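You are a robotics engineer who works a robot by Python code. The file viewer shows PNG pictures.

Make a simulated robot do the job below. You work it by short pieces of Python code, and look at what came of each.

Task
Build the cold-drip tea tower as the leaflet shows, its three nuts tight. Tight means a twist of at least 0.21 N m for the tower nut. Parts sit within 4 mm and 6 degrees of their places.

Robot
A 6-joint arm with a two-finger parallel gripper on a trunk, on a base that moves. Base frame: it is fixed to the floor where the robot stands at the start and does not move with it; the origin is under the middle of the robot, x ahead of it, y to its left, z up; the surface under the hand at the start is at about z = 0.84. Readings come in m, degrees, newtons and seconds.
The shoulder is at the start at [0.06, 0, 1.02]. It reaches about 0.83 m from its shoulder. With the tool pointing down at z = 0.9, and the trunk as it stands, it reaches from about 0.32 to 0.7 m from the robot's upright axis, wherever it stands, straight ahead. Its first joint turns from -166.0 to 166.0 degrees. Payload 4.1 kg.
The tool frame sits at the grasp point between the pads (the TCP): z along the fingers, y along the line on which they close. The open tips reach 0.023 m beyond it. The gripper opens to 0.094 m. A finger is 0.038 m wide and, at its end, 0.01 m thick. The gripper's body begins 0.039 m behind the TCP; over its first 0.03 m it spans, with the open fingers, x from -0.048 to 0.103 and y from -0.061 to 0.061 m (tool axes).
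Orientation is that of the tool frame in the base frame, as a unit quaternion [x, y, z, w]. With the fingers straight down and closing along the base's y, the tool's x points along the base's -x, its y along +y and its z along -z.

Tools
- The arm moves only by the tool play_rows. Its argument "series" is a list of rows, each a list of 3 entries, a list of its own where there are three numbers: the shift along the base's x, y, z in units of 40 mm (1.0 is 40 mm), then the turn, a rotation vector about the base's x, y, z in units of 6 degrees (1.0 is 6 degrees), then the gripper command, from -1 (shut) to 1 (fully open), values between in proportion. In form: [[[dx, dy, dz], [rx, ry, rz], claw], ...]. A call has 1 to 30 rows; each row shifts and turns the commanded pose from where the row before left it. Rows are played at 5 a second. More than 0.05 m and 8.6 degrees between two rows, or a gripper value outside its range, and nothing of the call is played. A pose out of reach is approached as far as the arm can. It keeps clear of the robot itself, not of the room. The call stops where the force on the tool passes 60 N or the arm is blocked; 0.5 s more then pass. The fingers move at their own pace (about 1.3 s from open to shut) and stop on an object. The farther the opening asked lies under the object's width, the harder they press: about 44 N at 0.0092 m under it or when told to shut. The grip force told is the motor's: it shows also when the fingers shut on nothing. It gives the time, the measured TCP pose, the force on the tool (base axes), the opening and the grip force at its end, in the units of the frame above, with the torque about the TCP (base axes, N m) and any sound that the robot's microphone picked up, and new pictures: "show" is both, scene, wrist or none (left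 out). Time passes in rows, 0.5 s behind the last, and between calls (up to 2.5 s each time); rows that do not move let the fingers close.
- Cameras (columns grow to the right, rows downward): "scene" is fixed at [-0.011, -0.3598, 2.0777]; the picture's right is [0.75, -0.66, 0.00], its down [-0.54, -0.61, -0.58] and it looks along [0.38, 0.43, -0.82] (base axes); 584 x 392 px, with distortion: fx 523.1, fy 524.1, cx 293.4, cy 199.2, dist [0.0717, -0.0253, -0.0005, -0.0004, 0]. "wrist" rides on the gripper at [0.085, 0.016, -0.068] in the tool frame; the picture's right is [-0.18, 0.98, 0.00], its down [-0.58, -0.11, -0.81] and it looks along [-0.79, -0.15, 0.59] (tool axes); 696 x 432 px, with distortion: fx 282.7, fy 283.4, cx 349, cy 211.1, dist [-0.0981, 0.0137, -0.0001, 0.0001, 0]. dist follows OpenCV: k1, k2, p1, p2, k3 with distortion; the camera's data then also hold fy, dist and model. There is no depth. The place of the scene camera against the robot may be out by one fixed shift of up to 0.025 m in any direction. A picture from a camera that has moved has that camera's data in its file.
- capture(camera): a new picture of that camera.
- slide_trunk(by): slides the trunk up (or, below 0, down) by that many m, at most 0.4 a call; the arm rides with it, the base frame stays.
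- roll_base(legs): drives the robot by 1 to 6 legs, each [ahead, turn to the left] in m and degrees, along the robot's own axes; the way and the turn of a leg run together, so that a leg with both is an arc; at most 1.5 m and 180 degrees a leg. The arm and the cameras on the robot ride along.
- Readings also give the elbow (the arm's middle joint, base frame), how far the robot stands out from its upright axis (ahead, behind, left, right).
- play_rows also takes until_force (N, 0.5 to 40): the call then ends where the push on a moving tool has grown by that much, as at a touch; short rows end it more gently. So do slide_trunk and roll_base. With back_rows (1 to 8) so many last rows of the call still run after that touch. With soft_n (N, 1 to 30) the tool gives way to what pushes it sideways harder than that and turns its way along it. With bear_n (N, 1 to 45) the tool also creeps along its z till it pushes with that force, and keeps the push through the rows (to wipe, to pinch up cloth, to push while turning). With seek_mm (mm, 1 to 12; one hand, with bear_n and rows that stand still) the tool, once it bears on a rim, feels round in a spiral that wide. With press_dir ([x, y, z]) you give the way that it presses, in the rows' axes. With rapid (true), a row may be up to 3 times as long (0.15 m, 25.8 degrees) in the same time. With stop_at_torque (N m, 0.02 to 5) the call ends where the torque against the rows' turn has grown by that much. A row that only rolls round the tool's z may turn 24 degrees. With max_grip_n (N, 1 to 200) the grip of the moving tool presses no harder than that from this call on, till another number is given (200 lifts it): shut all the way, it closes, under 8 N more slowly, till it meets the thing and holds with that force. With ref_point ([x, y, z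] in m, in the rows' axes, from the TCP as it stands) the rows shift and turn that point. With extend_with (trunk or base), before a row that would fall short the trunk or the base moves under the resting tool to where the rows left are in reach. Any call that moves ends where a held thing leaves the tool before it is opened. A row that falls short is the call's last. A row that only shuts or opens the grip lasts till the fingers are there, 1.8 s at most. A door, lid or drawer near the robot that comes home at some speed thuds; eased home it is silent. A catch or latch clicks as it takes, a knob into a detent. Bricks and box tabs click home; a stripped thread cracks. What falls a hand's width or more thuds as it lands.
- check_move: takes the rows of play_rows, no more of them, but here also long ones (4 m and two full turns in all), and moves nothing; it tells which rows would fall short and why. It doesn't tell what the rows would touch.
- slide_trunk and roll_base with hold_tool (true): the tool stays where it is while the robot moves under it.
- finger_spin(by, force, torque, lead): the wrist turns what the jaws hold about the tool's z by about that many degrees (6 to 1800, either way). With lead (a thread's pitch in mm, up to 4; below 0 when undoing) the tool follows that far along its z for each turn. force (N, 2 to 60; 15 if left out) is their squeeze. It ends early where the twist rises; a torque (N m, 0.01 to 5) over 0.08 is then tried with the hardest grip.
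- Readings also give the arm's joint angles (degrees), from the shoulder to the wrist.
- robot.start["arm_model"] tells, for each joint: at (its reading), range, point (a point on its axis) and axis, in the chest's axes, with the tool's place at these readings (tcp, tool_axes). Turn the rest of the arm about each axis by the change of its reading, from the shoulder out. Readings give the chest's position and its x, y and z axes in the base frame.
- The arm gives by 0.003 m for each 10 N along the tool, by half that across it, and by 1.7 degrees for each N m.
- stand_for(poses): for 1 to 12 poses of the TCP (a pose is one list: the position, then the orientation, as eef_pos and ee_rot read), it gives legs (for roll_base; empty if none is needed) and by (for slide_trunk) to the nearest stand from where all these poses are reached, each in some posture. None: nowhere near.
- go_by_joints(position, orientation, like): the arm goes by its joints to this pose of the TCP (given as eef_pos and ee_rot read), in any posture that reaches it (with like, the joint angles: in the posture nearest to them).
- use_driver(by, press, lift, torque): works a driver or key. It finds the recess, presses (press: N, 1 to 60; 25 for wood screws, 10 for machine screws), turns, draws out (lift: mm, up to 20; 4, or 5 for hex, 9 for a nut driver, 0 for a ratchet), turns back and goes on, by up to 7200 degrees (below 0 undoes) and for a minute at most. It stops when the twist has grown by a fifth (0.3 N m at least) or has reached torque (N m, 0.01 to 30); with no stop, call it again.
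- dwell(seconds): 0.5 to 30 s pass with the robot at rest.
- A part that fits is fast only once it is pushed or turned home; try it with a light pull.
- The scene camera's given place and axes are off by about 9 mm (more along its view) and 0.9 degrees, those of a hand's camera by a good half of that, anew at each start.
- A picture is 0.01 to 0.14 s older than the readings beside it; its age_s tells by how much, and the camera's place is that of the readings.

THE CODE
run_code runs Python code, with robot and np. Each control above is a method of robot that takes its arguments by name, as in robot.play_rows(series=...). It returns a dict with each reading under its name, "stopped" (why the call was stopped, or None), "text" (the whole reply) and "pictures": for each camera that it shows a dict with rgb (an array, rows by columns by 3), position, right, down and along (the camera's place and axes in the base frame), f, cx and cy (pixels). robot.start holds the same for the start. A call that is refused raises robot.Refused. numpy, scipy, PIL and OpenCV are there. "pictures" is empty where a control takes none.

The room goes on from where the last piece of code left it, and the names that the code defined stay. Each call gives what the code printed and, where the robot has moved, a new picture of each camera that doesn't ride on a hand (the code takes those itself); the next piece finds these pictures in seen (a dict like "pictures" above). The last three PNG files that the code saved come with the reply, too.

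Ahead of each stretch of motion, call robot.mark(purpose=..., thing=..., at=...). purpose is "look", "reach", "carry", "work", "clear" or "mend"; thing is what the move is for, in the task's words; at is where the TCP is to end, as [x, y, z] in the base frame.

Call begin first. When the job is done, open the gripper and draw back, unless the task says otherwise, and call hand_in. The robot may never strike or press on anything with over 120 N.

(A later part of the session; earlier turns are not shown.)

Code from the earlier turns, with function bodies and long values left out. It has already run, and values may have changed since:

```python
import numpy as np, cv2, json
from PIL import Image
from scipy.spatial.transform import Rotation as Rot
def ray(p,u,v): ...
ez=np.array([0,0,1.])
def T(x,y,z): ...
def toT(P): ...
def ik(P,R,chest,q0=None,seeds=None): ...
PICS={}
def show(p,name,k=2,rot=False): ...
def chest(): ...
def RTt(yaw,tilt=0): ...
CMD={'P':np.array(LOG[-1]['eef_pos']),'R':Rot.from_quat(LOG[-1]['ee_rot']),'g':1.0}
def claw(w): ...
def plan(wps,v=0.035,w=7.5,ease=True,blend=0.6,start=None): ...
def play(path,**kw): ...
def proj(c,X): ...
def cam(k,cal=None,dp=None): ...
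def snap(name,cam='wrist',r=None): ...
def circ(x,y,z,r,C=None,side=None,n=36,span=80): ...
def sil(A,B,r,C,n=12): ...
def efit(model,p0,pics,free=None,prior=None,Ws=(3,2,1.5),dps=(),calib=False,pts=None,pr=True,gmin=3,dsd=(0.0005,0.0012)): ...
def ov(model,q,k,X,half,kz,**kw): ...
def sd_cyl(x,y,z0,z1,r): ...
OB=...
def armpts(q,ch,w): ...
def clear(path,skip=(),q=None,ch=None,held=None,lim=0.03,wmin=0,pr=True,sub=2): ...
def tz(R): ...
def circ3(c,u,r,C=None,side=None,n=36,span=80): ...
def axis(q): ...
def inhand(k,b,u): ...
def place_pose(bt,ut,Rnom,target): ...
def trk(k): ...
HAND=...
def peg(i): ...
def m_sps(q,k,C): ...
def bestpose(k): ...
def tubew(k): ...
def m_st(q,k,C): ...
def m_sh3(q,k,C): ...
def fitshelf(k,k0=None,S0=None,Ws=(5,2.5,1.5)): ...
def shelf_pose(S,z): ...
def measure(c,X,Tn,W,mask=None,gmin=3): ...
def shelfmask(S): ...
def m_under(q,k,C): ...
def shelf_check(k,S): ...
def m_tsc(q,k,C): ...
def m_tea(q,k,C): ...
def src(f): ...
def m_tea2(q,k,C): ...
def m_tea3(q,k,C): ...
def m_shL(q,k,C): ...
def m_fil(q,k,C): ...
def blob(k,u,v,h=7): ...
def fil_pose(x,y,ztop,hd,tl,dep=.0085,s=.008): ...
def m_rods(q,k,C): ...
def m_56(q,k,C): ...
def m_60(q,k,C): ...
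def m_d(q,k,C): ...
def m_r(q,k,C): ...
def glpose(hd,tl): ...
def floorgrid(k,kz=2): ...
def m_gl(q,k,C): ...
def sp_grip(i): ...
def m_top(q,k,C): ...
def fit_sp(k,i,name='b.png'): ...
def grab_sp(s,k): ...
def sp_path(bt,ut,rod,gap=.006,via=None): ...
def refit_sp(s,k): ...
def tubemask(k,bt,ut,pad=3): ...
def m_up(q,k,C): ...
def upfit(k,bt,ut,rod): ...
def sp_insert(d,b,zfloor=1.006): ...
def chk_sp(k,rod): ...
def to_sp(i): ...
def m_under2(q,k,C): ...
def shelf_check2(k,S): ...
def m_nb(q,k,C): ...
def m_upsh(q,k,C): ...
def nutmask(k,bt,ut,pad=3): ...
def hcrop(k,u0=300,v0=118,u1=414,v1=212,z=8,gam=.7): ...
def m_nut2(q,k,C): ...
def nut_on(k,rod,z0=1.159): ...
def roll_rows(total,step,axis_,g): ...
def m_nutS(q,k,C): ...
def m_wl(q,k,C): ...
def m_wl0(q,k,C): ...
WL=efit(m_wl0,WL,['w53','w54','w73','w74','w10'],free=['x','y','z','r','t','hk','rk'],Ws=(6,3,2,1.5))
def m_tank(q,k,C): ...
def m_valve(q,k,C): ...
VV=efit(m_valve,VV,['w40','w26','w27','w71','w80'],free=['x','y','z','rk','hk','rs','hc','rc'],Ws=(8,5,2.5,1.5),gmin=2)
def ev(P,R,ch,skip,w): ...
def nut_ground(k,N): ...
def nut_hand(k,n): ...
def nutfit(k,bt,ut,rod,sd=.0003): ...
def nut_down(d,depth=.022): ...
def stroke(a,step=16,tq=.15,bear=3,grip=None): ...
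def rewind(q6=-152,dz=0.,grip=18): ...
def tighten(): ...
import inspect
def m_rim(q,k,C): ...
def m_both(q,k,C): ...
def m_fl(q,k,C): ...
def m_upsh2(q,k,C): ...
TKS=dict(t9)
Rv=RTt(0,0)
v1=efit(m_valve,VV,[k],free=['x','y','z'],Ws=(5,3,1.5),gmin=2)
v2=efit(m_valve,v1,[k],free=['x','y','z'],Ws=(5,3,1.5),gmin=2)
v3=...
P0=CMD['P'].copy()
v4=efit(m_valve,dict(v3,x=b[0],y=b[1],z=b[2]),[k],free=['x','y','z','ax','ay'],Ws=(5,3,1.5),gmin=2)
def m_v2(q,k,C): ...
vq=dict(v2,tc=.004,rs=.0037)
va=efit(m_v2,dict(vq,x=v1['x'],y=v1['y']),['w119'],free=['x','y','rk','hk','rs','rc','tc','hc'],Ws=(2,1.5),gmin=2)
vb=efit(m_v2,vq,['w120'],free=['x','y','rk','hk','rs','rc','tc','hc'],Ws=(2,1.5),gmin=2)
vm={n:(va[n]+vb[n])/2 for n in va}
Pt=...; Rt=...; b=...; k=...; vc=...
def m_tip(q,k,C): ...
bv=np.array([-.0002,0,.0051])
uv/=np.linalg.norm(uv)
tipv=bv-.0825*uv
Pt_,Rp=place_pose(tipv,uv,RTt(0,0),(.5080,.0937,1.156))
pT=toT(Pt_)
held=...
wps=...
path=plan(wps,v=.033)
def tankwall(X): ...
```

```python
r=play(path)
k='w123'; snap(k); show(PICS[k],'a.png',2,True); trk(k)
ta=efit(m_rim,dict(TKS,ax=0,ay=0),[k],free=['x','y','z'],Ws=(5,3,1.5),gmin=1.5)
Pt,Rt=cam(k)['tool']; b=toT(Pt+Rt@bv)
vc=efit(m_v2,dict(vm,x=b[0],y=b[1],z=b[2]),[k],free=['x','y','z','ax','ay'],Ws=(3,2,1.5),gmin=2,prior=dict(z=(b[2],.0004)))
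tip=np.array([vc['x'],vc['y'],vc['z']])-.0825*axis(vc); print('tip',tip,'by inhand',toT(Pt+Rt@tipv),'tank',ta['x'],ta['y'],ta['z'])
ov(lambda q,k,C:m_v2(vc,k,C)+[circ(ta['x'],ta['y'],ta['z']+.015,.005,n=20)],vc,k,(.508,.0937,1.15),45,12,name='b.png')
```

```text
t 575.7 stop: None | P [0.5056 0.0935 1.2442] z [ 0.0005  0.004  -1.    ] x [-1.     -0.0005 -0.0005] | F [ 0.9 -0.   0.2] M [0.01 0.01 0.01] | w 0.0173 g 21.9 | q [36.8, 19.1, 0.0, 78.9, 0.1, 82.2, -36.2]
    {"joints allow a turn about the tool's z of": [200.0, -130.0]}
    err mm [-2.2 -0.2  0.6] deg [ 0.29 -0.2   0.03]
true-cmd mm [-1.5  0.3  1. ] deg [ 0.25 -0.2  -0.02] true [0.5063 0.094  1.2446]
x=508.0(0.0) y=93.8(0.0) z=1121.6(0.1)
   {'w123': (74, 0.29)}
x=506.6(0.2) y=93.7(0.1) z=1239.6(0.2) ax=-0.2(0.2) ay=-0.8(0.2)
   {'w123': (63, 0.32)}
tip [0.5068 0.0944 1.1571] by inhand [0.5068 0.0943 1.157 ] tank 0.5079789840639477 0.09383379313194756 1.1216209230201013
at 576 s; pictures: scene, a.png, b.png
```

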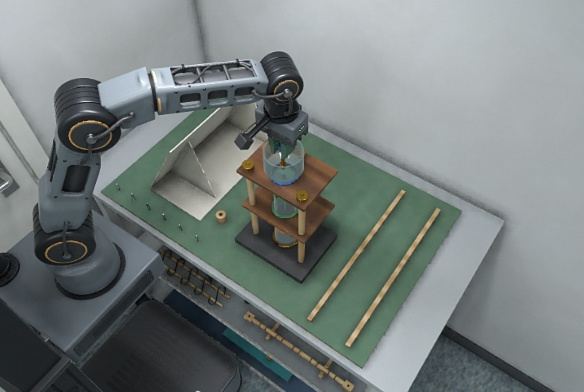

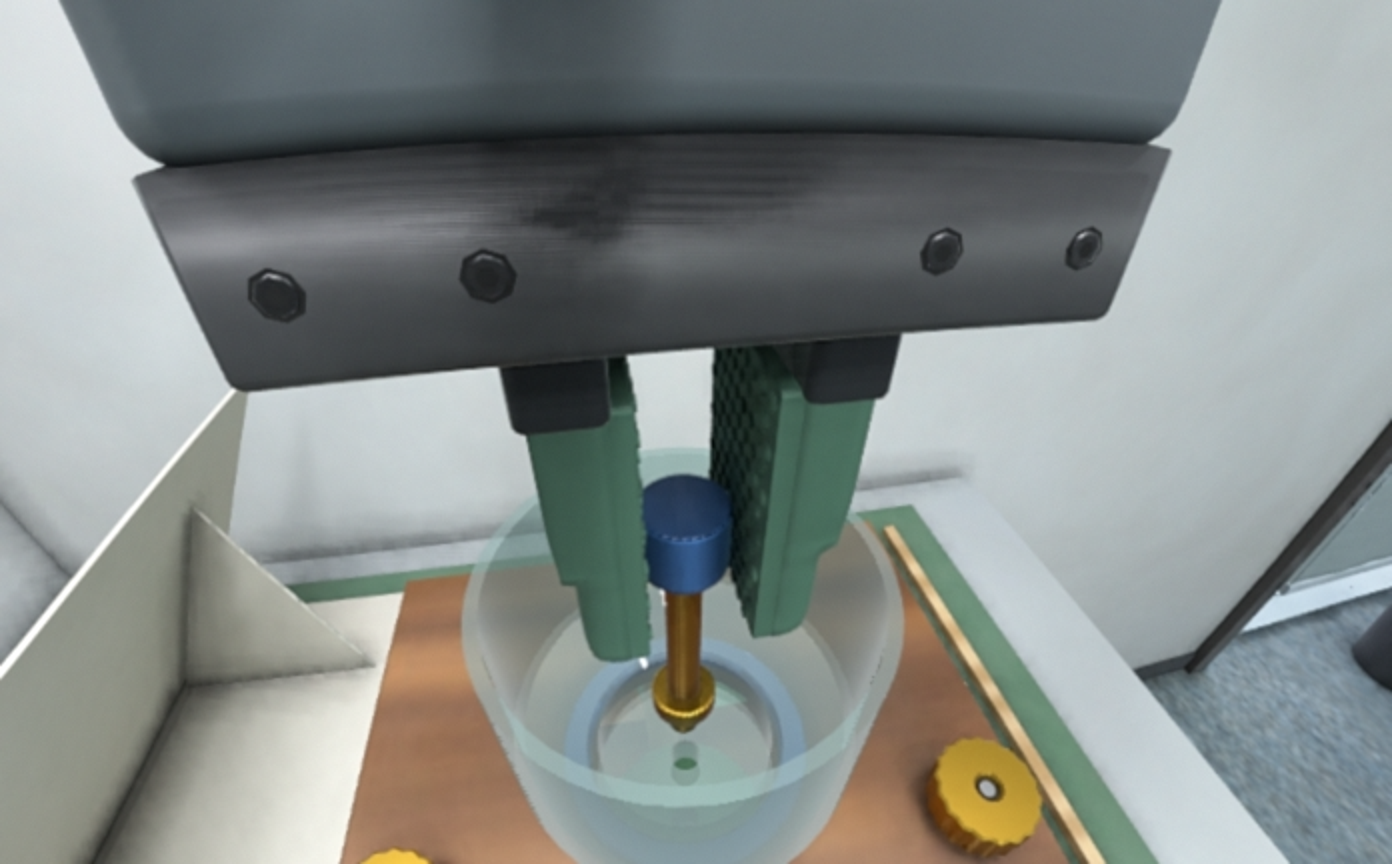

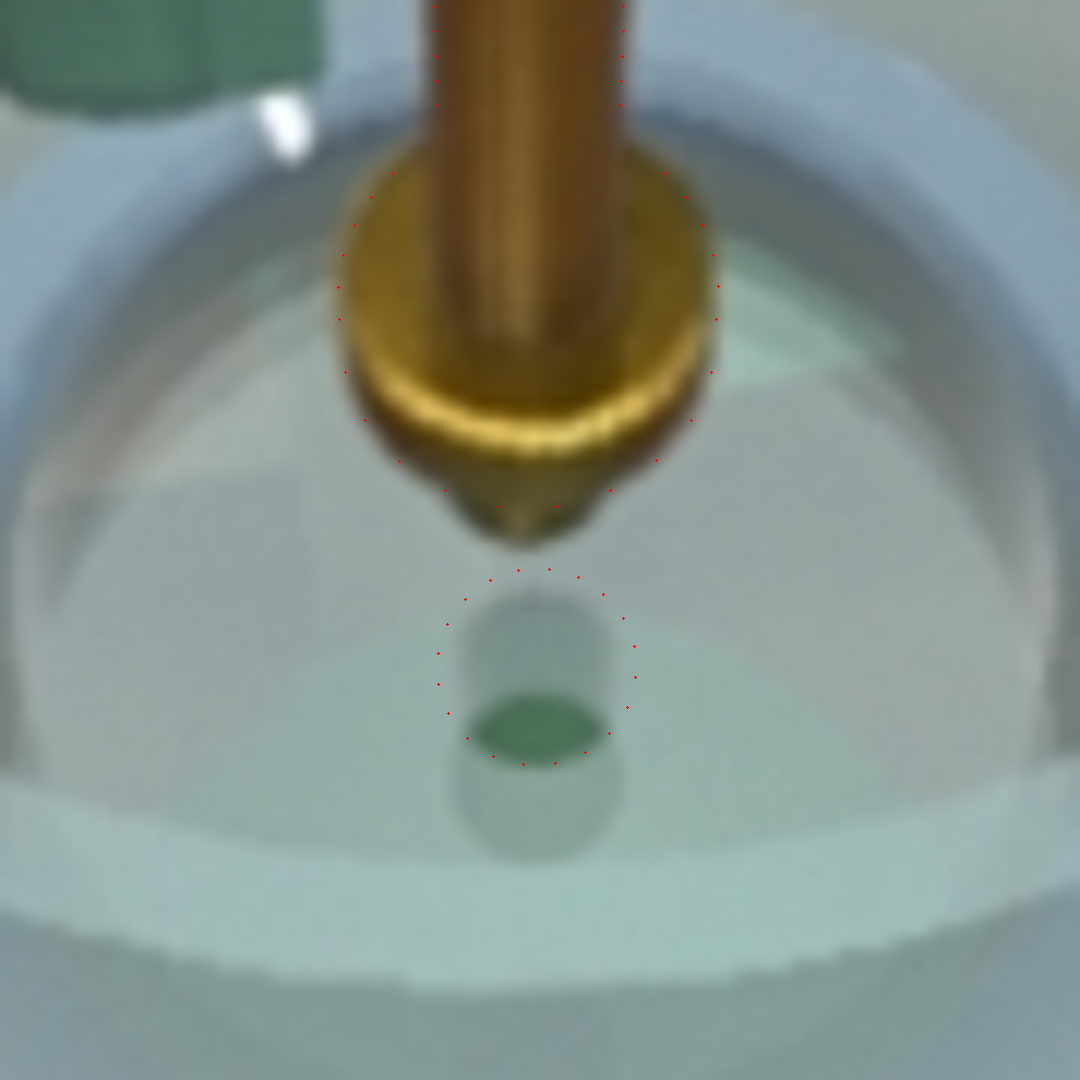

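```python
d=np.array([ta['x'],ta['y']])-tip[:2]; P0=CMD['P'].copy(); dd=T(d[0],d[1],0)
rows=[(P0+dd*.8+[0,0,-.002],Rp,-1.)]+[(P0+dd+[0,0,-z],Rp,-1.) for z in (.007,.012,.016,.019,.0215,.024,.027,.030,.0325,.0345,.036,.0375,.039,.0405)]
r=play(rows,until_force=3); print('moved',toT(np.array(r['eef_pos'])-P0))
k='w124'; snap(k); show(PICS[k],'a.png',2,True); trk(k)
tb=efit(m_rim,dict(TKS,ax=0,ay=0),[k],free=['x','y','z'],Ws=(5,3,1.5),gmin=1.5)
Pt,Rt=cam(k)['tool']; b=toT(Pt+Rt@bv)
vc=efit(m_v2,dict(vm,x=b[0],y=b[1],z=b[2]),[k],free=['x','y','z','ax','ay'],Ws=(3,2,1.5),gmin=2,prior=dict(z=(b[2],.0004)))
col=np.array([vc['x'],vc['y'],vc['z']])-vc['hc']*axis(vc); print('collar underside rel. tank bottom mm',(col-[tb['x'],tb['y'],tb['z']])*1000)
ov(lambda q,k,C:m_v2(vc,k,C),vc,k,(.508,.0937,1.14),55,10,name='b.png')
```

```text
t 579.3 stop: stopped in row 15: the force on the tool changed by as much as was asked; the commanded pose now lies on the row's line, as far along as the tool got | P [0.5067 0.0922 1.2063] z [ 0.0005  0.004  -1.    ] x [-1.     -0.0005 -0.0005] | F [-0.2  0.6  0.1] M [-0.04  0.01 -0.01] | w 0.0173 g 21.9 | q [36.8, 20.0, 0.0, 83.8, 0.1, 76.2, -36.2]
    {"joints allow a turn about the tool's z of": [200.0, -130.0], 'stopped in row 15': "the force on the tool changed by as much as was asked; the commanded pose now lies on the row's line, as far along as the tool got"}
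    err mm [0. 0. 0.] deg [0. 0. 0.]
moved [-0.0011 -0.0015 -0.0373]
true-cmd mm [ 0.5  0.2 -0.2] deg [-0.01  0.04 -0.03] true [0.5072 0.0924 1.2061]
x=507.3(0.0) y=93.3(0.0) z=1120.6(0.0)
   {'w124': (60, 0.26)}
x=507.3(0.2) y=92.4(0.1) z=1201.2(0.2) ax=-0.3(0.2) ay=-0.6(0.2)
   {'w124': (62, 0.45)}
collar underside rel. tank bottom mm [ 0.1927 -0.4824 13.2282]
at 579 s; pictures: scene, a.png, b.png
```

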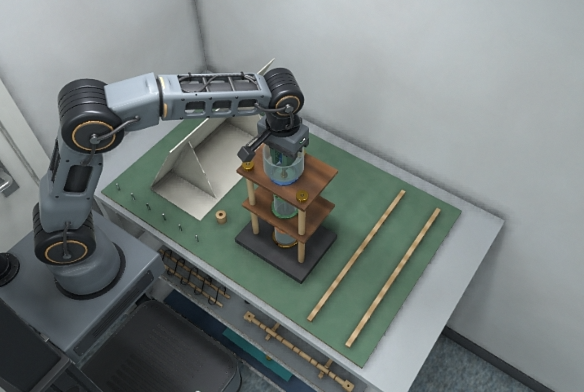

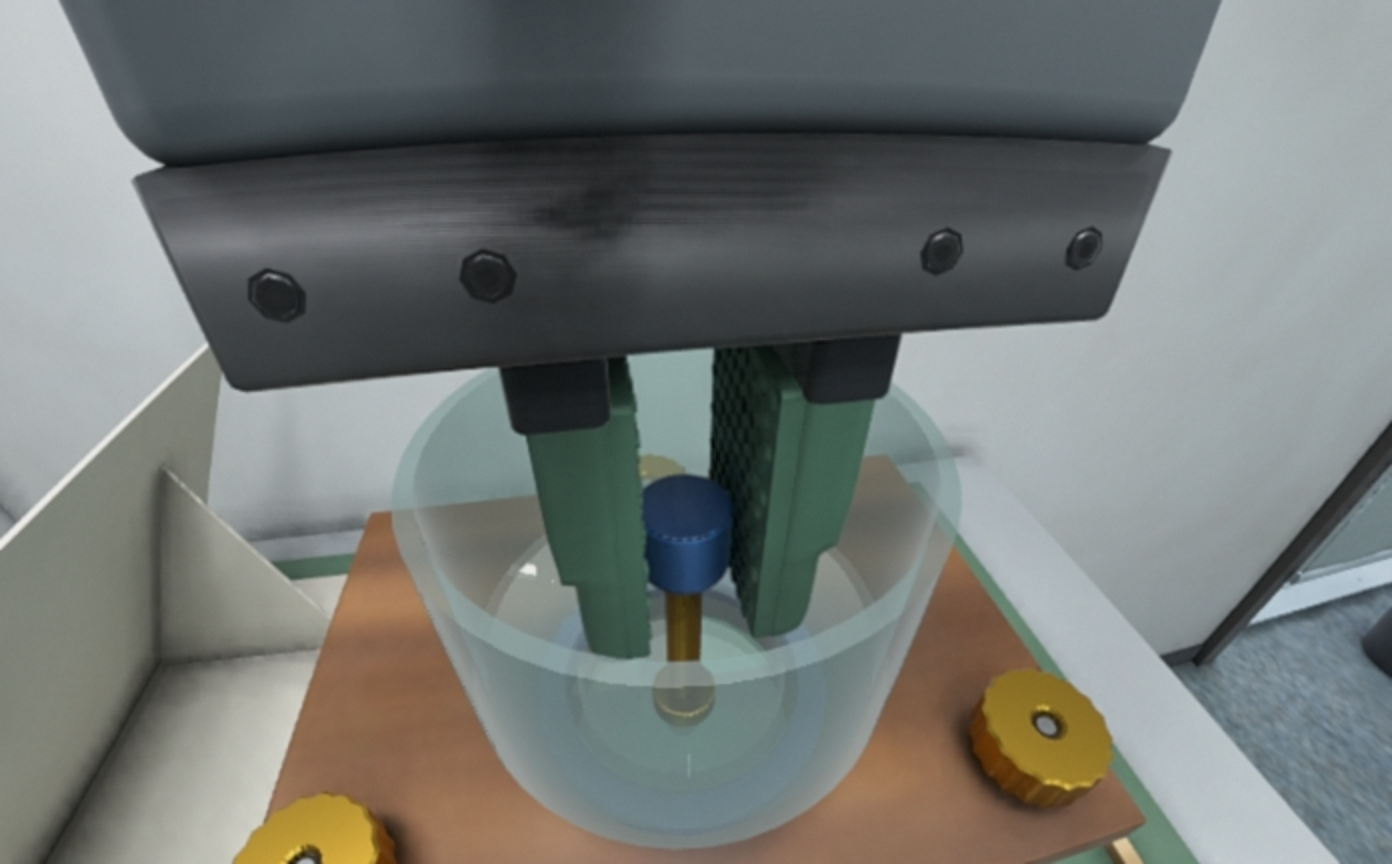

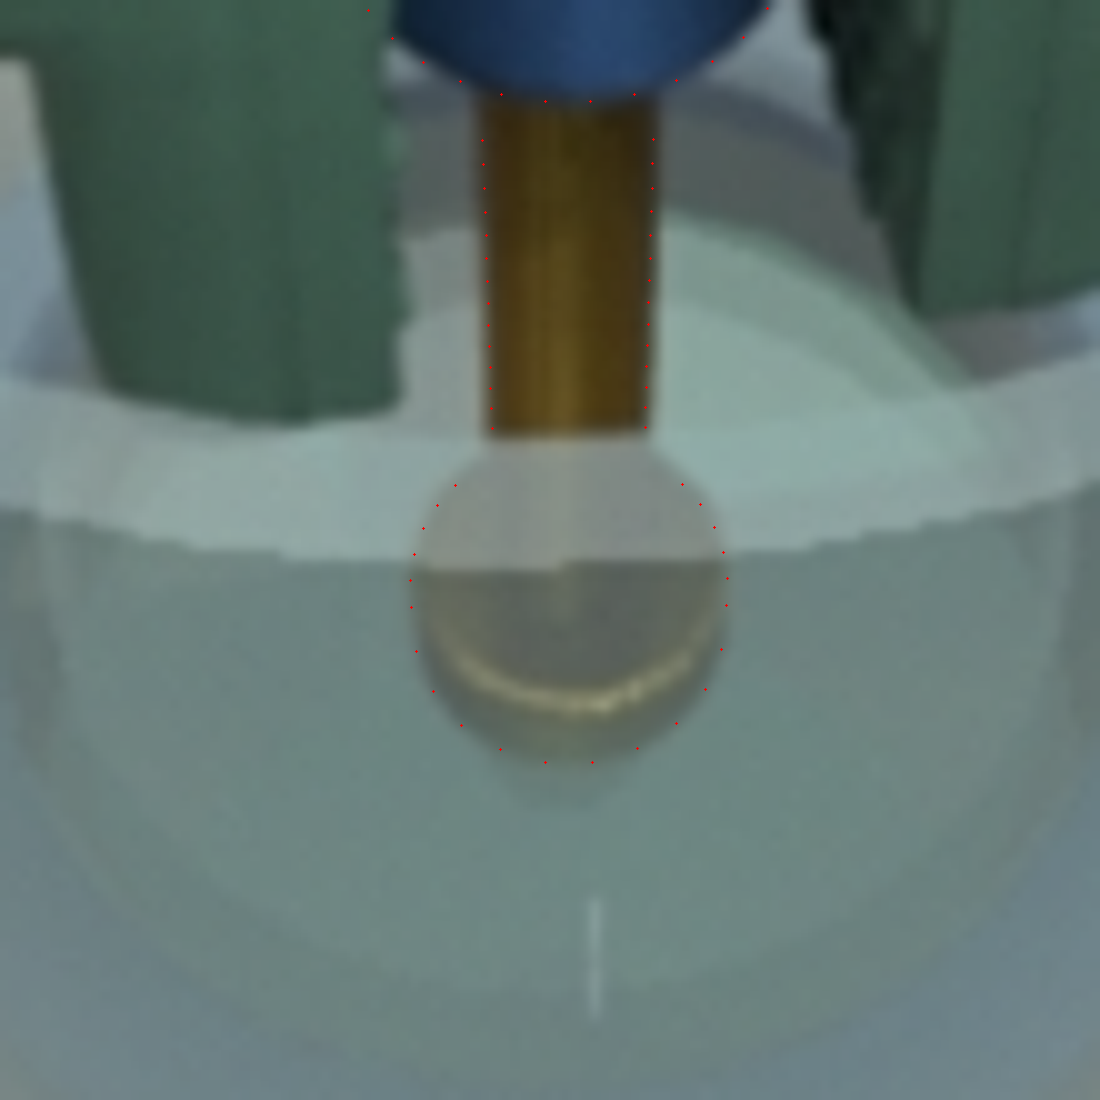

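```python
def px(u,v): return (695.5-u/2,431.5-v/2)   # from the 2x rotated display
def rayT(k,u,v):
    c=cam(k); o,d=(np.array(c['position']),ray(c,*px(u,v))) if len(inspect.signature(ray).parameters)==3 else (np.array(c['position']),ray(c,px(u,v)))
    d=np.array(d); d=d[-3:] if d.ndim==1 else d[-1]
    return toT(o),toT(d)
def tri2(obs):
    A=np.zeros((3,3));b=np.zeros(3)
    for k,u,v in obs:
        o,d=rayT(k,u,v); d=d/np.linalg.norm(d); M=np.eye(3)-np.outer(d,d); A+=M; b+=M@o
    return np.linalg.solve(A,b)
def zT(k,u,v,z):
    o,d=rayT(k,u,v); return o+d*(z-o[2])/d[2]
print('g1 tip',zT('w119',510,688,.849),'g1 heel',zT('w119',42,740,.849))
print('g2 tip',zT('w112',490,493,.849),zT('w123',372,663,.849),'heel',zT('w123',187,685,.849))
o,d=rayT('w123',195,510); x2=zT('w123',372,663,.849)[0]; print('g2 top',o+d*(x2-o[0])/d[0])
```

```text
g1 tip [0.5096 0.3391 0.849 ] g1 heel [0.5117 0.5222 0.849 ]
g2 tip [0.7637 0.3371 0.849 ] [0.7641 0.343  0.849 ] heel [0.7633 0.5165 0.849 ]
g2 top [0.7641 0.4019 1.0507]
at 579 s; pictures: none, as the robot has not moved
```

```python
def sd_tri(x):
    V=np.array([[.338,.849],[.402,1.051],[.52,.849]])
    def f(X):
        p=X[:,1:]; ds=[];ins=np.ones(len(X),bool)
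        for i in range(3):
            a,b=V[i],V[(i+1)%3]; e=b-a; t=np.clip((p-a)@e/(e@e),0,1); ds.append(np.linalg.norm(p-a-t[:,None]*e,axis=1)); ins&=(e[0]*(p[:,1]-a[1])-e[1]*(p[:,0]-a[0]))<0
        d=np.where(ins,0,np.min(ds,0)); return np.hypot(d,X[:,0]-x)-.002
    return f
OB['gus']=sd_tri(.510); OB['gus2']=sd_tri(.764)
print([n for n in OB if n.startswith('bat')], [ [c.cell_contents for c in OB[n].__closure__][1:3] for n in OB if n.startswith('bat')])
ch=chest(); wl=np.array([WL['x'],WL['y']])
def lidpose(h,tilt,flip,zc_=.8655,along=.0):
    R=RTt(h,tilt)
    if flip: R=R*Rot.from_euler('z',180,degrees=True)
    # lowest pad corner at height zc_, shifted 'along' from the knob axis in heading direction
    corner=np.array([(-.019 if flip else .019),0,.023])
    return T(wl[0]+along*np.cos(np.radians(h)),wl[1]+along*np.sin(np.radians(h)),zc_)-R.apply(corner),R
for flip in (0,1):
  for tilt in (15,20,25,30,35):
    for h in (-60,-75,-90,-105,-120):
        P,R=lidpose(h,tilt,flip,along=-.008)
        sh=toT(ch[0])+[.06,0,0]; t=toT(P-.177*tz(R)); bear=np.degrees(np.arctan2(t[1]-sh[1],t[0]-sh[0]))
        q,e=ik(P,R,ch,[-bear,55,75,-20,50,bear-h+(180 if flip else 0)-(360 if flip and bear-h+180>180 else 0)]); X,rad,na=armpts(q,ch,.04)
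        d={n:(f(X)-rad) for n,f in OB.items() if n not in ('knob','lid')}; d['mat']=d['mat'][:na+len(HAND)]; o=sorted(d,key=lambda n:d[n].min())[:3]
        print(flip,tilt,h,q.round(0).astype(int).tolist(),'e%.0f'%(e*1000),' '.join('%s %.0f(%s)'%(n,d[n].min()*1000,'arm' if d[n].argmin()<na else 'hand') for n in o))
```

```text
['bat', 'bat2'] [[array([ 0.83  , -0.19  ,  0.8615]), array([ 0.35  , -0.2025,  0.84  ])], [array([ 0.83  , -0.073 ,  0.8615]), array([ 0.35 , -0.086,  0.84 ])]]
0 15 -60 [21, 61, 72, -16, 36, 52] e0 shU -31(arm) nutC 25(arm) shL 31(hand)
0 15 -75 [20, 62, 69, -19, 41, 69] e0 shU -25(arm) nutC 27(arm) shL 35(hand)
0 15 -90 [19, 64, 65, -20, 47, 84] e0 shU -22(arm) nutC 28(arm) shL 36(hand)
0 15 -105 [19, 66, 61, -19, 53, 98] e0 shU -20(arm) nutC 28(arm) shL 37(hand)
0 15 -120 [19, 69, 56, -17, 59, 111] e0 shU -20(arm) nutC 26(arm) rodC 36(arm)
0 20 -60 [20, 59, 76, -25, 32, 61] e0 shU -19(arm) shL 25(hand) nutC 30(arm)
0 20 -75 [18, 61, 72, -27, 38, 78] e0 shU -12(arm) shL 35(hand) nutC 36(arm)
0 20 -90 [18, 64, 67, -27, 46, 91] e0 shU -7(arm) shL 36(hand) nutC 38(arm)
0 20 -105 [18, 67, 61, -25, 54, 103] e0 shU -5(arm) nutC 38(arm) shL 39(hand)
0 20 -120 [18, 70, 54, -22, 62, 114] e0 shU -6(arm) nutC 35(arm) base 40(hand)
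0 25 -60 [18, 58, 80, -37, 28, 73] e0 shU -6(arm) shL 19(hand) nutC 36(arm)
0 25 -75 [17, 60, 75, -37, 37, 87] e0 shU 1(arm) shL 33(hand) base 43(hand)
0 25 -90 [16, 63, 69, -34, 46, 98] e0 shU 7(arm) shL 36(hand) base 46(hand)
0 25 -105 [16, 67, 61, -31, 56, 108] e0 shU 9(arm) shL 42(hand) base 45(hand)
0 25 -120 [16, 72, 52, -27, 65, 118] e0 shU 7(arm) base 42(hand) nutC 43(arm)
0 30 -60 [17, 57, 83, -52, 26, 88] e0 shU 6(arm) shL 14(hand) nutC 42(arm)
0 30 -75 [16, 60, 77, -47, 36, 97] e0 shU 16(arm) shL 32(hand) base 43(hand)
0 30 -90 [15, 64, 70, -42, 47, 105] e0 shU 21(arm) shL 37(hand) base 46(hand)
0 30 -105 [14, 68, 61, -36, 58, 113] e0 shU 23(arm) shL 44(hand) base 46(hand)
0 30 -120 [15, 74, 49, -31, 69, 120] e0 shU 20(arm) leaf 41(arm) base 43(hand)
0 35 -60 [16, 57, 86, -68, 26, 104] e0 shL 12(hand) shU 19(arm) mat 40(hand)
0 35 -75 [14, 60, 79, -57, 37, 108] e0 shU 30(arm) shL 30(hand) mat 40(hand)
0 35 -90 [13, 64, 71, -49, 48, 112] e0 shU 35(arm) shL 37(hand) mat 40(hand)
0 35 -105 [13, 69, 60, -41, 60, 117] e0 shU 36(arm) mat 40(hand) shL 47(hand)
0 35 -120 [13, 76, 46, -35, 73, 122] e0 leaf 27(arm) shU 33(arm) mat 40(hand)
1 15 -60 [21, 61, 72, -16, 36, -128] e0 shU -31(arm) nutC 24(arm) shL 31(hand)
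1 15 -75 [20, 62, 69, -19, 41, -111] e0 shU -25(arm) nutC 27(arm) shL 35(hand)
1 15 -90 [19, 64, 65, -20, 47, -96] e0 shU -22(arm) nutC 28(arm) shL 36(hand)
1 15 -105 [19, 66, 61, -19, 53, -82] e0 shU -20(arm) shL 27(hand) nutC 28(arm)
1 15 -120 [19, 69, 56, -17, 59, -69] e0 shU -20(arm) shL 8(hand) spB 21(hand)
1 20 -60 [20, 59, 76, -25, 32, -119] e0 shU -19(arm) shL 25(hand) nutC 30(arm)
1 20 -75 [18, 61, 72, -27, 39, -102] e0 shU -12(arm) shL 35(hand) nutC 36(arm)
1 20 -90 [18, 64, 67, -27, 46, -89] e0 shU -8(arm) shL 36(hand) nutC 37(arm)
1 20 -105 [18, 67, 61, -25, 54, -77] e0 shU -5(arm) shL 30(hand) nutC 38(arm)
1 20 -120 [18, 70, 54, -22, 62, -66] e0 shU -7(arm) shL 14(hand) uB 24(hand)
1 25 -60 [18, 58, 80, -37, 28, -107] e0 shU -6(arm) shL 19(hand) nutC 36(arm)
1 25 -75 [17, 60, 75, -37, 37, -93] e0 shU 1(arm) shL 33(hand) base 43(hand)
1 25 -90 [16, 63, 69, -34, 46, -82] e0 shU 7(arm) shL 36(hand) base 46(hand)
1 25 -105 [16, 67, 61, -31, 56, -72] e0 shU 9(arm) shL 33(hand) uB 44(hand)
1 25 -120 [16, 72, 52, -27, 65, -62] e0 shU 7(arm) shL 20(hand) uB 31(hand)
1 30 -60 [17, 57, 83, -52, 26, -92] e0 shU 6(arm) shL 14(hand) nutC 42(arm)
1 30 -75 [16, 60, 77, -47, 36, -83] e0 shU 15(arm) shL 32(hand) base 43(hand)
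1 30 -90 [15, 64, 70, -42, 47, -75] e0 shU 21(arm) shL 37(hand) base 46(hand)
1 30 -105 [14, 68, 61, -36, 58, -67] e0 shU 23(arm) shL 37(hand) base 46(hand)
1 30 -120 [15, 74, 49, -31, 69, -60] e0 shU 20(arm) shL 27(hand) uB 40(hand)
1 35 -60 [16, 57, 86, -68, 26, -76] e0 shL 13(hand) shU 19(arm) base 41(hand)
1 35 -75 [14, 60, 79, -57, 37, -72] e0 shU 29(arm) shL 30(hand) base 42(hand)
1 35 -90 [13, 64, 71, -49, 48, -68] e0 shU 35(arm) shL 37(hand) base 46(hand)
1 35 -105 [13, 69, 60, -41, 60, -63] e0 shU 36(arm) shL 42(hand) base 47(hand)
1 35 -120 [13, 76, 46, -35, 73, -58] e0 leaf 27(arm) shU 32(arm) shL 35(hand)
at 579 s; pictures: none, as the robot has not moved
```

```python
Pl,Rl=lidpose(-92,30,0,zc_=.8655,along=-.005); print(toT(Pl))
P0=CMD['P'].copy(); R0=CMD['R']; go=claw(.028); gl=claw(.04)
up=[(P0+[0,0,z],R0,go) for z in (.005,.016,.032,.05)]
Pa=Pl+T(0,.008,.036)
wps=[(P0+[0,0,.066],R0,go),(T(.60,.135,1.275),RTt(-45,15),gl),(T(.672,.175,1.17),RTt(-85,28),gl),(T(.675,.175,1.02),Rl,gl),(Pa,Rl,gl)]
path=up+plan(wps,start=up[-1],ease=False,v=.034)[:-1]; path+=[((path[-1][0]*.3+Pa*.7),Rl,gl),(Pa,Rl,gl)]
print(len(path)); qs,best=clear(path,skip=('tank',),lim=.05,sub=3)
print(np.array([np.r_[toT(p[0]),q] for p,q in zip(path,qs)]).round(3))
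qs2,best=clear([(Pa,Rl,gl),(Pl,Rl,gl)],q=qs[-1],lim=.05)
```

```text
[0.6716 0.1449 0.8949]
25
n 25 maxerr 0.0 qmin [ 12.  19.  68. -40.  50. -36.] qmax [ 37.  59.  83.   1.  86. 105.] maxstep [ 2.  4.  3.  4.  3. 11.] end [ 14.  59.  71. -40.  50. 105.]
   clear: tankw 5@0 finger, knob 24@24 finger, shU 25@24 arm, shL 35@24 hand, lid 38@24 finger, nutB 44@0 finger, nutA 48@0 finger, leaf 48@21 arm
[[  0.507   0.092   1.211  36.943  19.738  83.326   0.205  77.044 -36.494]
 [  0.507   0.092   1.222  36.943  19.513  81.773   0.204  78.823 -36.488]
 [  0.507   0.092   1.238  36.943  19.303  79.357   0.202  81.449 -36.479]
 [  0.507   0.092   1.256  36.942  19.239  76.401   0.201  84.469 -36.468]
 [  0.514   0.096   1.272  36.149  19.398  73.518   0.438  85.938 -32.01 ]
 [  0.529   0.102   1.273  34.599  19.541  73.219   0.567  83.723 -23.661]
 [  0.543   0.109   1.273  32.926  19.761  72.942   0.266  81.377 -15.047]
 [  0.557   0.115   1.274  31.156  20.101  72.542  -0.483  79.1    -6.256]
 [  0.572   0.122   1.274  29.301  20.605  71.954  -1.686  76.987   2.73 ]
 [  0.586   0.129   1.275  27.373  21.315  71.111  -3.333  75.138  11.916]
 [  0.6     0.135   1.271  25.296  22.221  70.646  -5.745  73.139  21.457]
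 [  0.613   0.142   1.256  22.898  23.418  71.821  -9.656  70.21   31.86 ]
 [  0.626   0.149   1.238  20.479  25.23   72.62  -14.072  67.972  42.731]
 [  0.638   0.156   1.219  18.158  27.674  72.463 -18.491  66.879  53.69 ]
 [  0.651   0.163   1.201  15.971  30.734  71.313 -22.668  66.924  64.459]
 [  0.663   0.17    1.183  13.946  34.392  69.118 -26.384  68.055  74.772]
 [  0.671   0.175   1.159  12.671  37.665  68.186 -28.977  68.121  82.533]
 [  0.673   0.175   1.127  12.375  39.878  70.187 -30.568  65.409  87.012]
 [  0.674   0.175   1.094  12.185  42.413  71.788 -32.121  62.711  91.145]
 [  0.674   0.175   1.061  12.003  45.388  72.632 -33.695  60.367  95.23 ]
 [  0.675   0.174   1.028  11.909  48.718  72.804 -35.233  58.26   99.044]
 [  0.674   0.169   0.995  12.42   52.053  72.758 -36.657  55.598 101.415]
 [  0.673   0.161   0.963  13.236  55.554  72.28  -38.088  52.796 103.033]
 [  0.672   0.155   0.941  13.807  58.207  71.533 -39.105  51.03  104.102]
 [  0.672   0.153   0.931  14.051  59.393  71.107 -39.539  50.323 104.538]]
n 2 maxerr 0.0 qmin [ 14.  59.  69. -41.  48. 105.] qmax [ 15.  64.  71. -40.  50. 106.] maxstep [1. 5. 3. 1. 2. 1.] end [ 15.  64.  69. -41.  48. 106.]
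   clear: lid 2@1 finger, knob 9@1 finger, mat 17@1 finger, shU 19@1 arm, shL 35@0 hand, base 46@1 finger
at 579 s; pictures: none, as the robot has not moved
```

```python
go=claw(.026)
robot.mark(purpose='clear',thing='valve needle',at=[float(v) for v in P0+[0,0,.066]])
r=play([(P0,R0,go)])
k='w125'; snap(k)
tb=efit(m_rim,dict(tb),[k],free=['x','y','z'],Ws=(3,1.5),gmin=1.5)
vd=efit(m_v2,dict(vc),[k],free=['x','y','z','ax','ay'],Ws=(4,2,1.5),gmin=2)
print('knob top rel tank bottom',(np.array([vd['x'],vd['y'],vd['z']])-[tb['x'],tb['y'],tb['z']])*1000,'tilt deg',np.degrees(np.arccos(axis(vd)[2])))
ov(m_v2,vd,k,(.508,.0937,1.17),110,5,name='b.png')
```

```text
t 580.1 stop: None | P [0.5069 0.0919 1.2062] z [ 0.0005  0.004  -1.    ] x [-1.     -0.0005 -0.0005] | F [ 0.4 -0.2  0.2] M [-0.02  0.01  0.01] | w 0.0259 g 0.0 | q [36.8, 20.1, 0.0, 83.7, 0.1, 76.3, -36.2]
    {'mean force': [-0.16, 0.29, 0.16], "joints allow a turn about the tool's z of": [200.0, -130.0]}
    err mm [ 0.2 -0.3 -0.1] deg [0. 0. 0.]
x=507.3(0.0) y=93.3(0.0) z=1120.5(0.1)
   {'w125': (55, 0.22)}
x=508.0(0.2) y=92.5(0.1) z=1201.0(0.2) ax=-0.2(0.2) ay=-0.0(0.1)
   {'w125': (72, 0.33)}
knob top rel tank bottom [ 0.703  -0.8377 80.5139] tilt deg 0.08962506000186393
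at 580 s; pictures: scene, b.png
```

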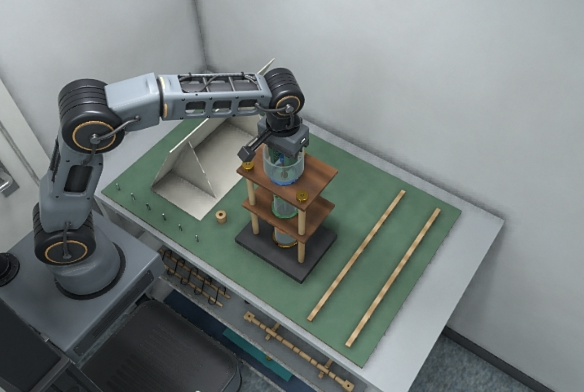

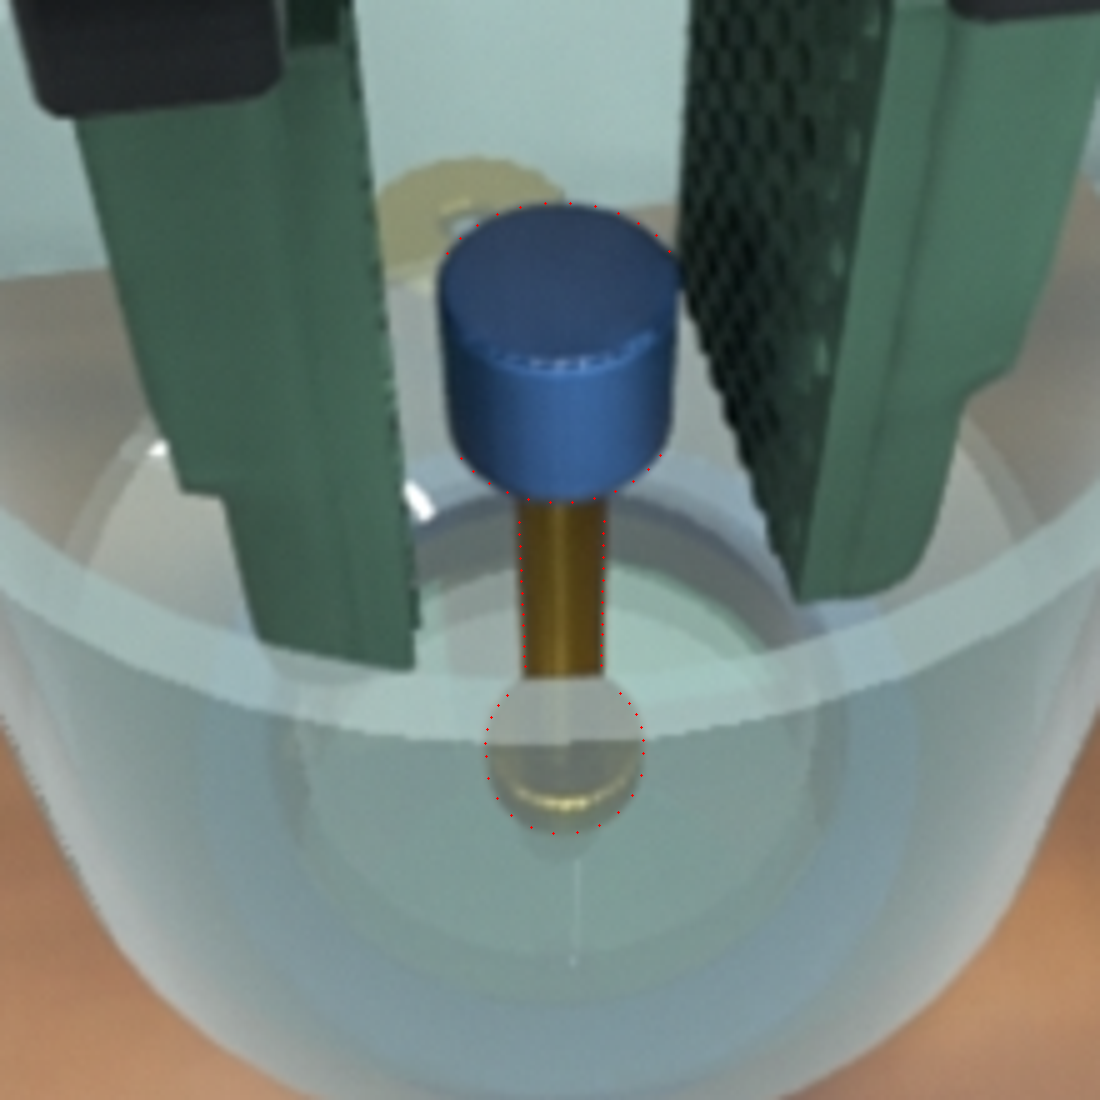

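```python
up=[(P0+[0,0,z],R0,go) for z in (.005,.016,.032,.05)]
wps=[(P0+[0,0,.066],R0,go),(T(.60,.135,1.275),RTt(-45,15),gl),(T(.672,.175,1.17),RTt(-85,28),gl),(T(.675,.175,1.02),Rl,gl),(Pa,Rl,gl)]
path=up+plan(wps,start=up[-1],ease=False,v=.034)[:-1]; path+=[((path[-1][0]*.3+Pa*.7),Rl,gl),(Pa,Rl,gl)]
robot.mark(purpose='reach',thing='wooden lid',at=[float(v) for v in Pl])
r=play(path)
k='w126'; snap(k); show(PICS[k],'a.png',2,True); trk(k)
```

```text
t 585.5 stop: None | P [0.6735 0.1534 0.9315] z [-0.0219 -0.4926 -0.87  ] x [ 0.0344  0.8693 -0.4931] | F [ 0.4 -0.5 -0.9] M [-0.02 -0.01  0.  ] | w 0.0399 g 0.0 | q [14.0, 59.8, 0.0, 70.3, -38.9, 50.7, 104.2]
    {"joints allow a turn about the tool's z of": [60.0, -270.0]}
    err mm [2.  0.5 0.6] deg [ 0.46  0.1  -0.34]
true-cmd mm [2.  1.1 0.2] deg [ 0.41  0.06 -0.28] true [0.6736 0.154  0.9311]
at 585 s; pictures: scene, a.png
```

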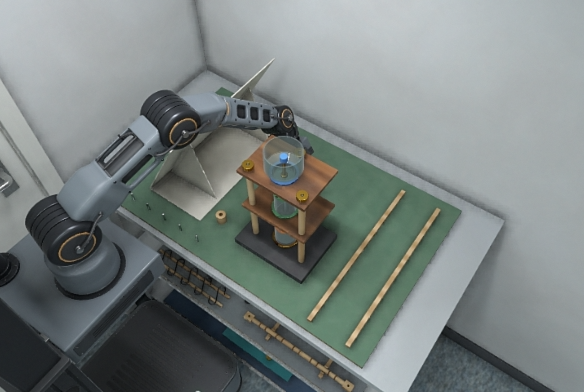

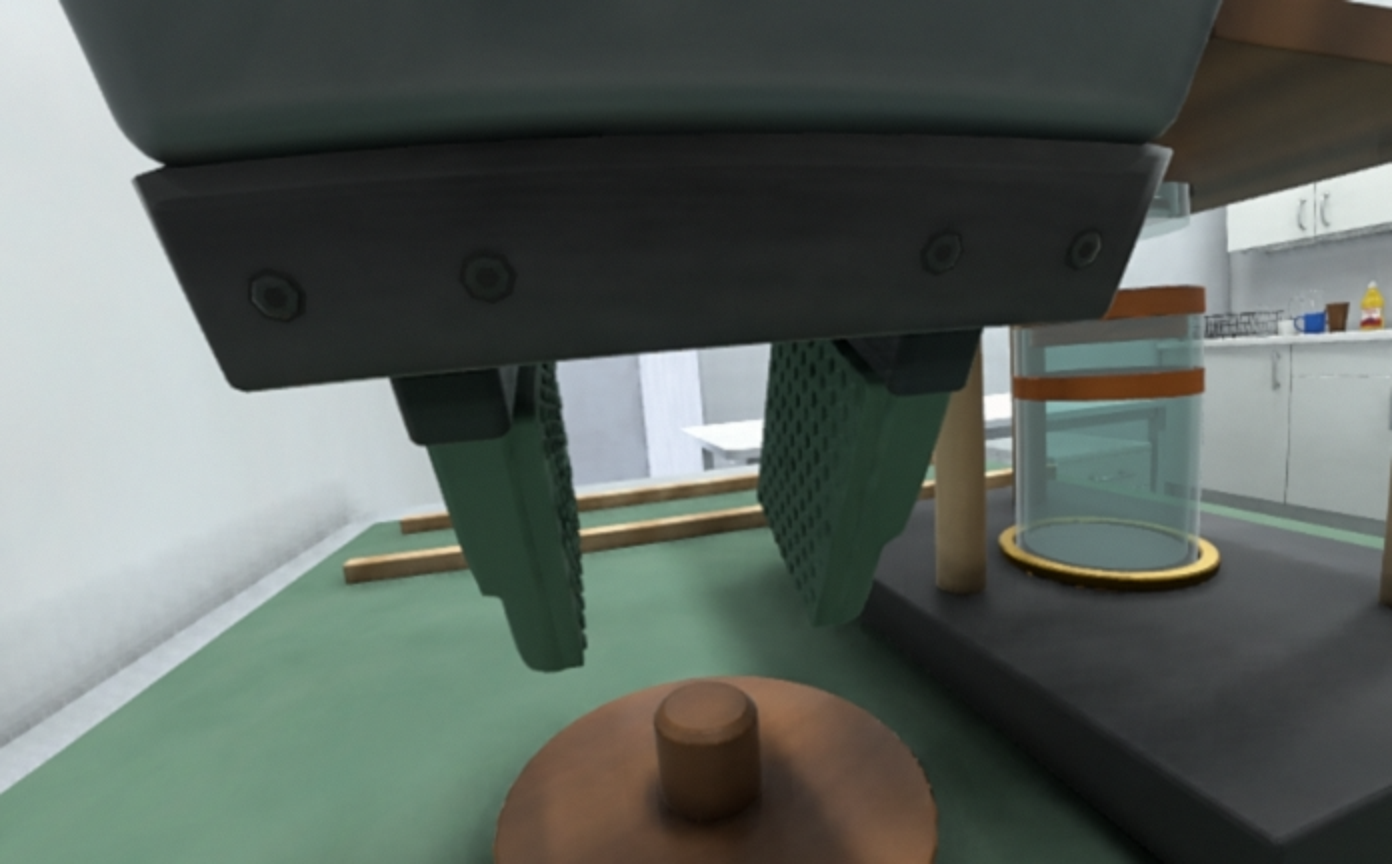

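```python
def m_wl2(q,k,C):
    b=np.array([q['x'],q['y'],q['z']]); u=axis(q)
    cs=[circ3(b,u,q['r'],C,'far',span=100,n=60)]
    if k in('w112','w115'): return [circ3(b-q['t']*u,u,q['r'],C,'near',span=75,n=48)]+cs
    return cs+sil(b+.002*u,b+(q['hk']-.005)*u,q['rk'],C,6)+[circ3(b,u,q['rk'],C,'near',span=70,n=16)]
k='w126'
l1=efit(m_wl2,dict(WL,t=.005),[k],free=['x','y','z','rk'],Ws=(8,4,2,1.5),gmin=2,prior=dict(z=(WL['z'],.001)))
ov(m_wl2,l1,k,(WL['x'],WL['y'],.87),130,5,name='a.png')
l2=efit(m_wl2,l1,[k],free=['x','y','z','rk','r'],Ws=(2,1.5),gmin=2)
cand=[n for n in PICS if n[0]=='w']
good=[]
for n in cand:
    try:
        c=cam(n); uv=proj(c,T(WL['x'],WL['y'],.865))[0]; dist=np.linalg.norm(c['position']-T(WL['x'],WL['y'],.865))
        if 30<uv[0]<666 and 20<uv[1]<410 and dist<.4 and (T(WL['x'],WL['y'],.865)-c['position'])@np.array(c['along'])>0: good.append((n,round(dist,2),round(toT(c['position'])[2],2)))
    except Exception as e: pass
print(good)
```

```text
x=672.1(0.1) y=146.1(0.2) z=863.1(0.1) rk=10.7(0.1)
   {'w126': (49, 0.16)}
x=672.2(6.5) y=146.9(36.0) z=863.7(30.1) rk=10.7(3.7) r=45.0(15.5)
   {'w126': (49, 0.17)}
[('w8', np.float64(0.4), np.float64(1.01)), ('w9', np.float64(0.4), np.float64(1.01)), ('w10', np.float64(0.36), np.float64(1.03)), ('w12', np.float64(0.35), np.float64(0.97)), ('w13', np.float64(0.29), np.float64(0.97)), ('w14', np.float64(0.28), np.float64(0.96)), ('w15', np.float64(0.28), np.float64(0.96)), ('w16', np.float64(0.28), np.float64(0.95)), ('w23', np.float64(0.31), np.float64(1.03)), ('w24', np.float64(0.3), np.float64(1.01)), ('w25', np.float64(0.3), np.float64(1.01)), ('w32', np.float64(0.33), np.float64(0.91)), ('w33', np.float64(0.33), np.float64(0.9)), ('w38', np.float64(0.31), np.float64(0.9)), ('w52', np.float64(0.32),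 np.float64(1.08)), ('w55', np.float64(0.38), np.float64(1.16)), ('w56', np.float64(0.36), np.float64(1.13)), ('w74', np.float64(0.38), np.float64(1.19)), ('w112', np.float64(0.27), np.float64(1.05)), ('w113', np.float64(0.24), np.float64(1.0)), ('w114', np.float64(0.24), np.float64(1.0)), ('w115', np.float64(0.26), np.float64(1.04)), ('w119', np.float64(0.37), np.float64(1.05)), ('w120', np.float64(0.36), np.float64(1.02)), ('w121', np.float64(0.36), np.float64(1.02)), ('w122', np.float64(0.38), np.float64(1.07)), ('w126', np.float64(0.14), np.float64(0.95))]
at 585 s; pictures: a.png
```

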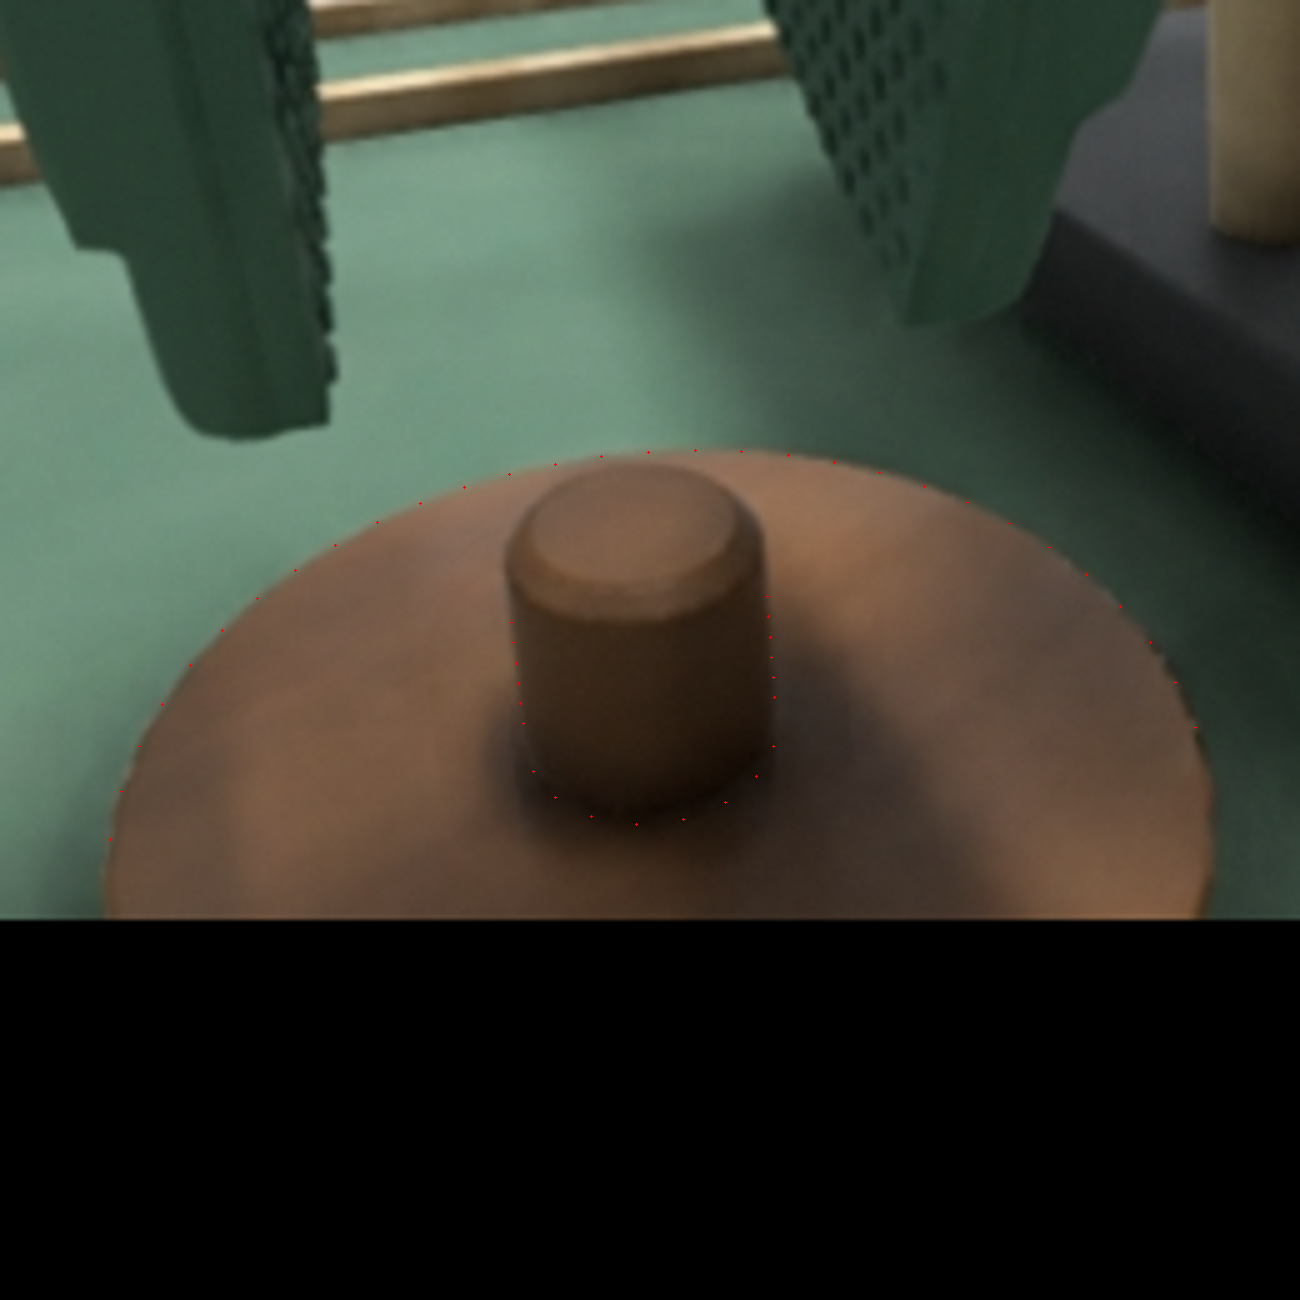

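```python
Pg=T(.6713,.1456,.8953)
P0=CMD['P'].copy(); fr=[.12,.28,.44,.58,.70,.81,.90,.96,1.]
r=play([(P0+(Pg-P0)*f,Rl,gl) for f in fr],until_force=3)
k='w127'; snap(k); trk(k)
l3=efit(m_wl2,l1,[k],free=['x','y','z'],Ws=(6,3,1.5),gmin=2)
bl,ul=inhand(k,np.array([l3['x'],l3['y'],l3['z']]),ez); print(bl*1000,ul)
Pt,Rt=cam(k)['tool']; print('corner rel lid top mm',(toT(Pt+Rt@np.array([.019,0,.023]))-[l3['x'],l3['y'],l3['z']])*1000)
show(PICS[k],'a.png',2,True)
ims=[]
for n in ('w38','w32','w16'):
    c=cam(n); u,v=proj(c,T(WL['x'],WL['y'],.862))[0]; im=Image.fromarray(PICS[n]['rgb']).crop((int(u-60),int(v-35),int(u+60),int(v+35))).rotate(180).resize((960,560),Image.BICUBIC); ims.append(np.array(im))
Image.fromarray(np.vstack(ims)).save('b.png')
```

```text
t 587.7 stop: None | P [0.6729 0.1477 0.8953] z [-0.0189 -0.4952 -0.8686] x [ 0.0323  0.868  -0.4956] | F [-0.8 -0.3 -0.2] M [-0.01  0.03  0.02] | w 0.0399 g 0.0 | q [14.7, 64.5, 0.0, 67.9, -40.3, 48.6, 105.6]
    {"joints allow a turn about the tool's z of": [60.0, -270.0]}
    err mm [1.6 2.1 0. ] deg [ 0.29  0.01 -0.14]
true-cmd mm [1.7 2.1 0.2] deg [ 0.33  0.03 -0.23] true [0.673  0.1477 0.8955]
x=671.5(0.0) y=146.2(0.2) z=862.7(0.1)
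   {'w127': (37, 0.18)}
[14.8741 -1.4054 29.214 ] [-0.495  -0.0007 -0.8689]
corner rel lid top mm [1.6654 6.6012 3.356 ]
at 588 s; pictures: scene, a.png, b.png
```

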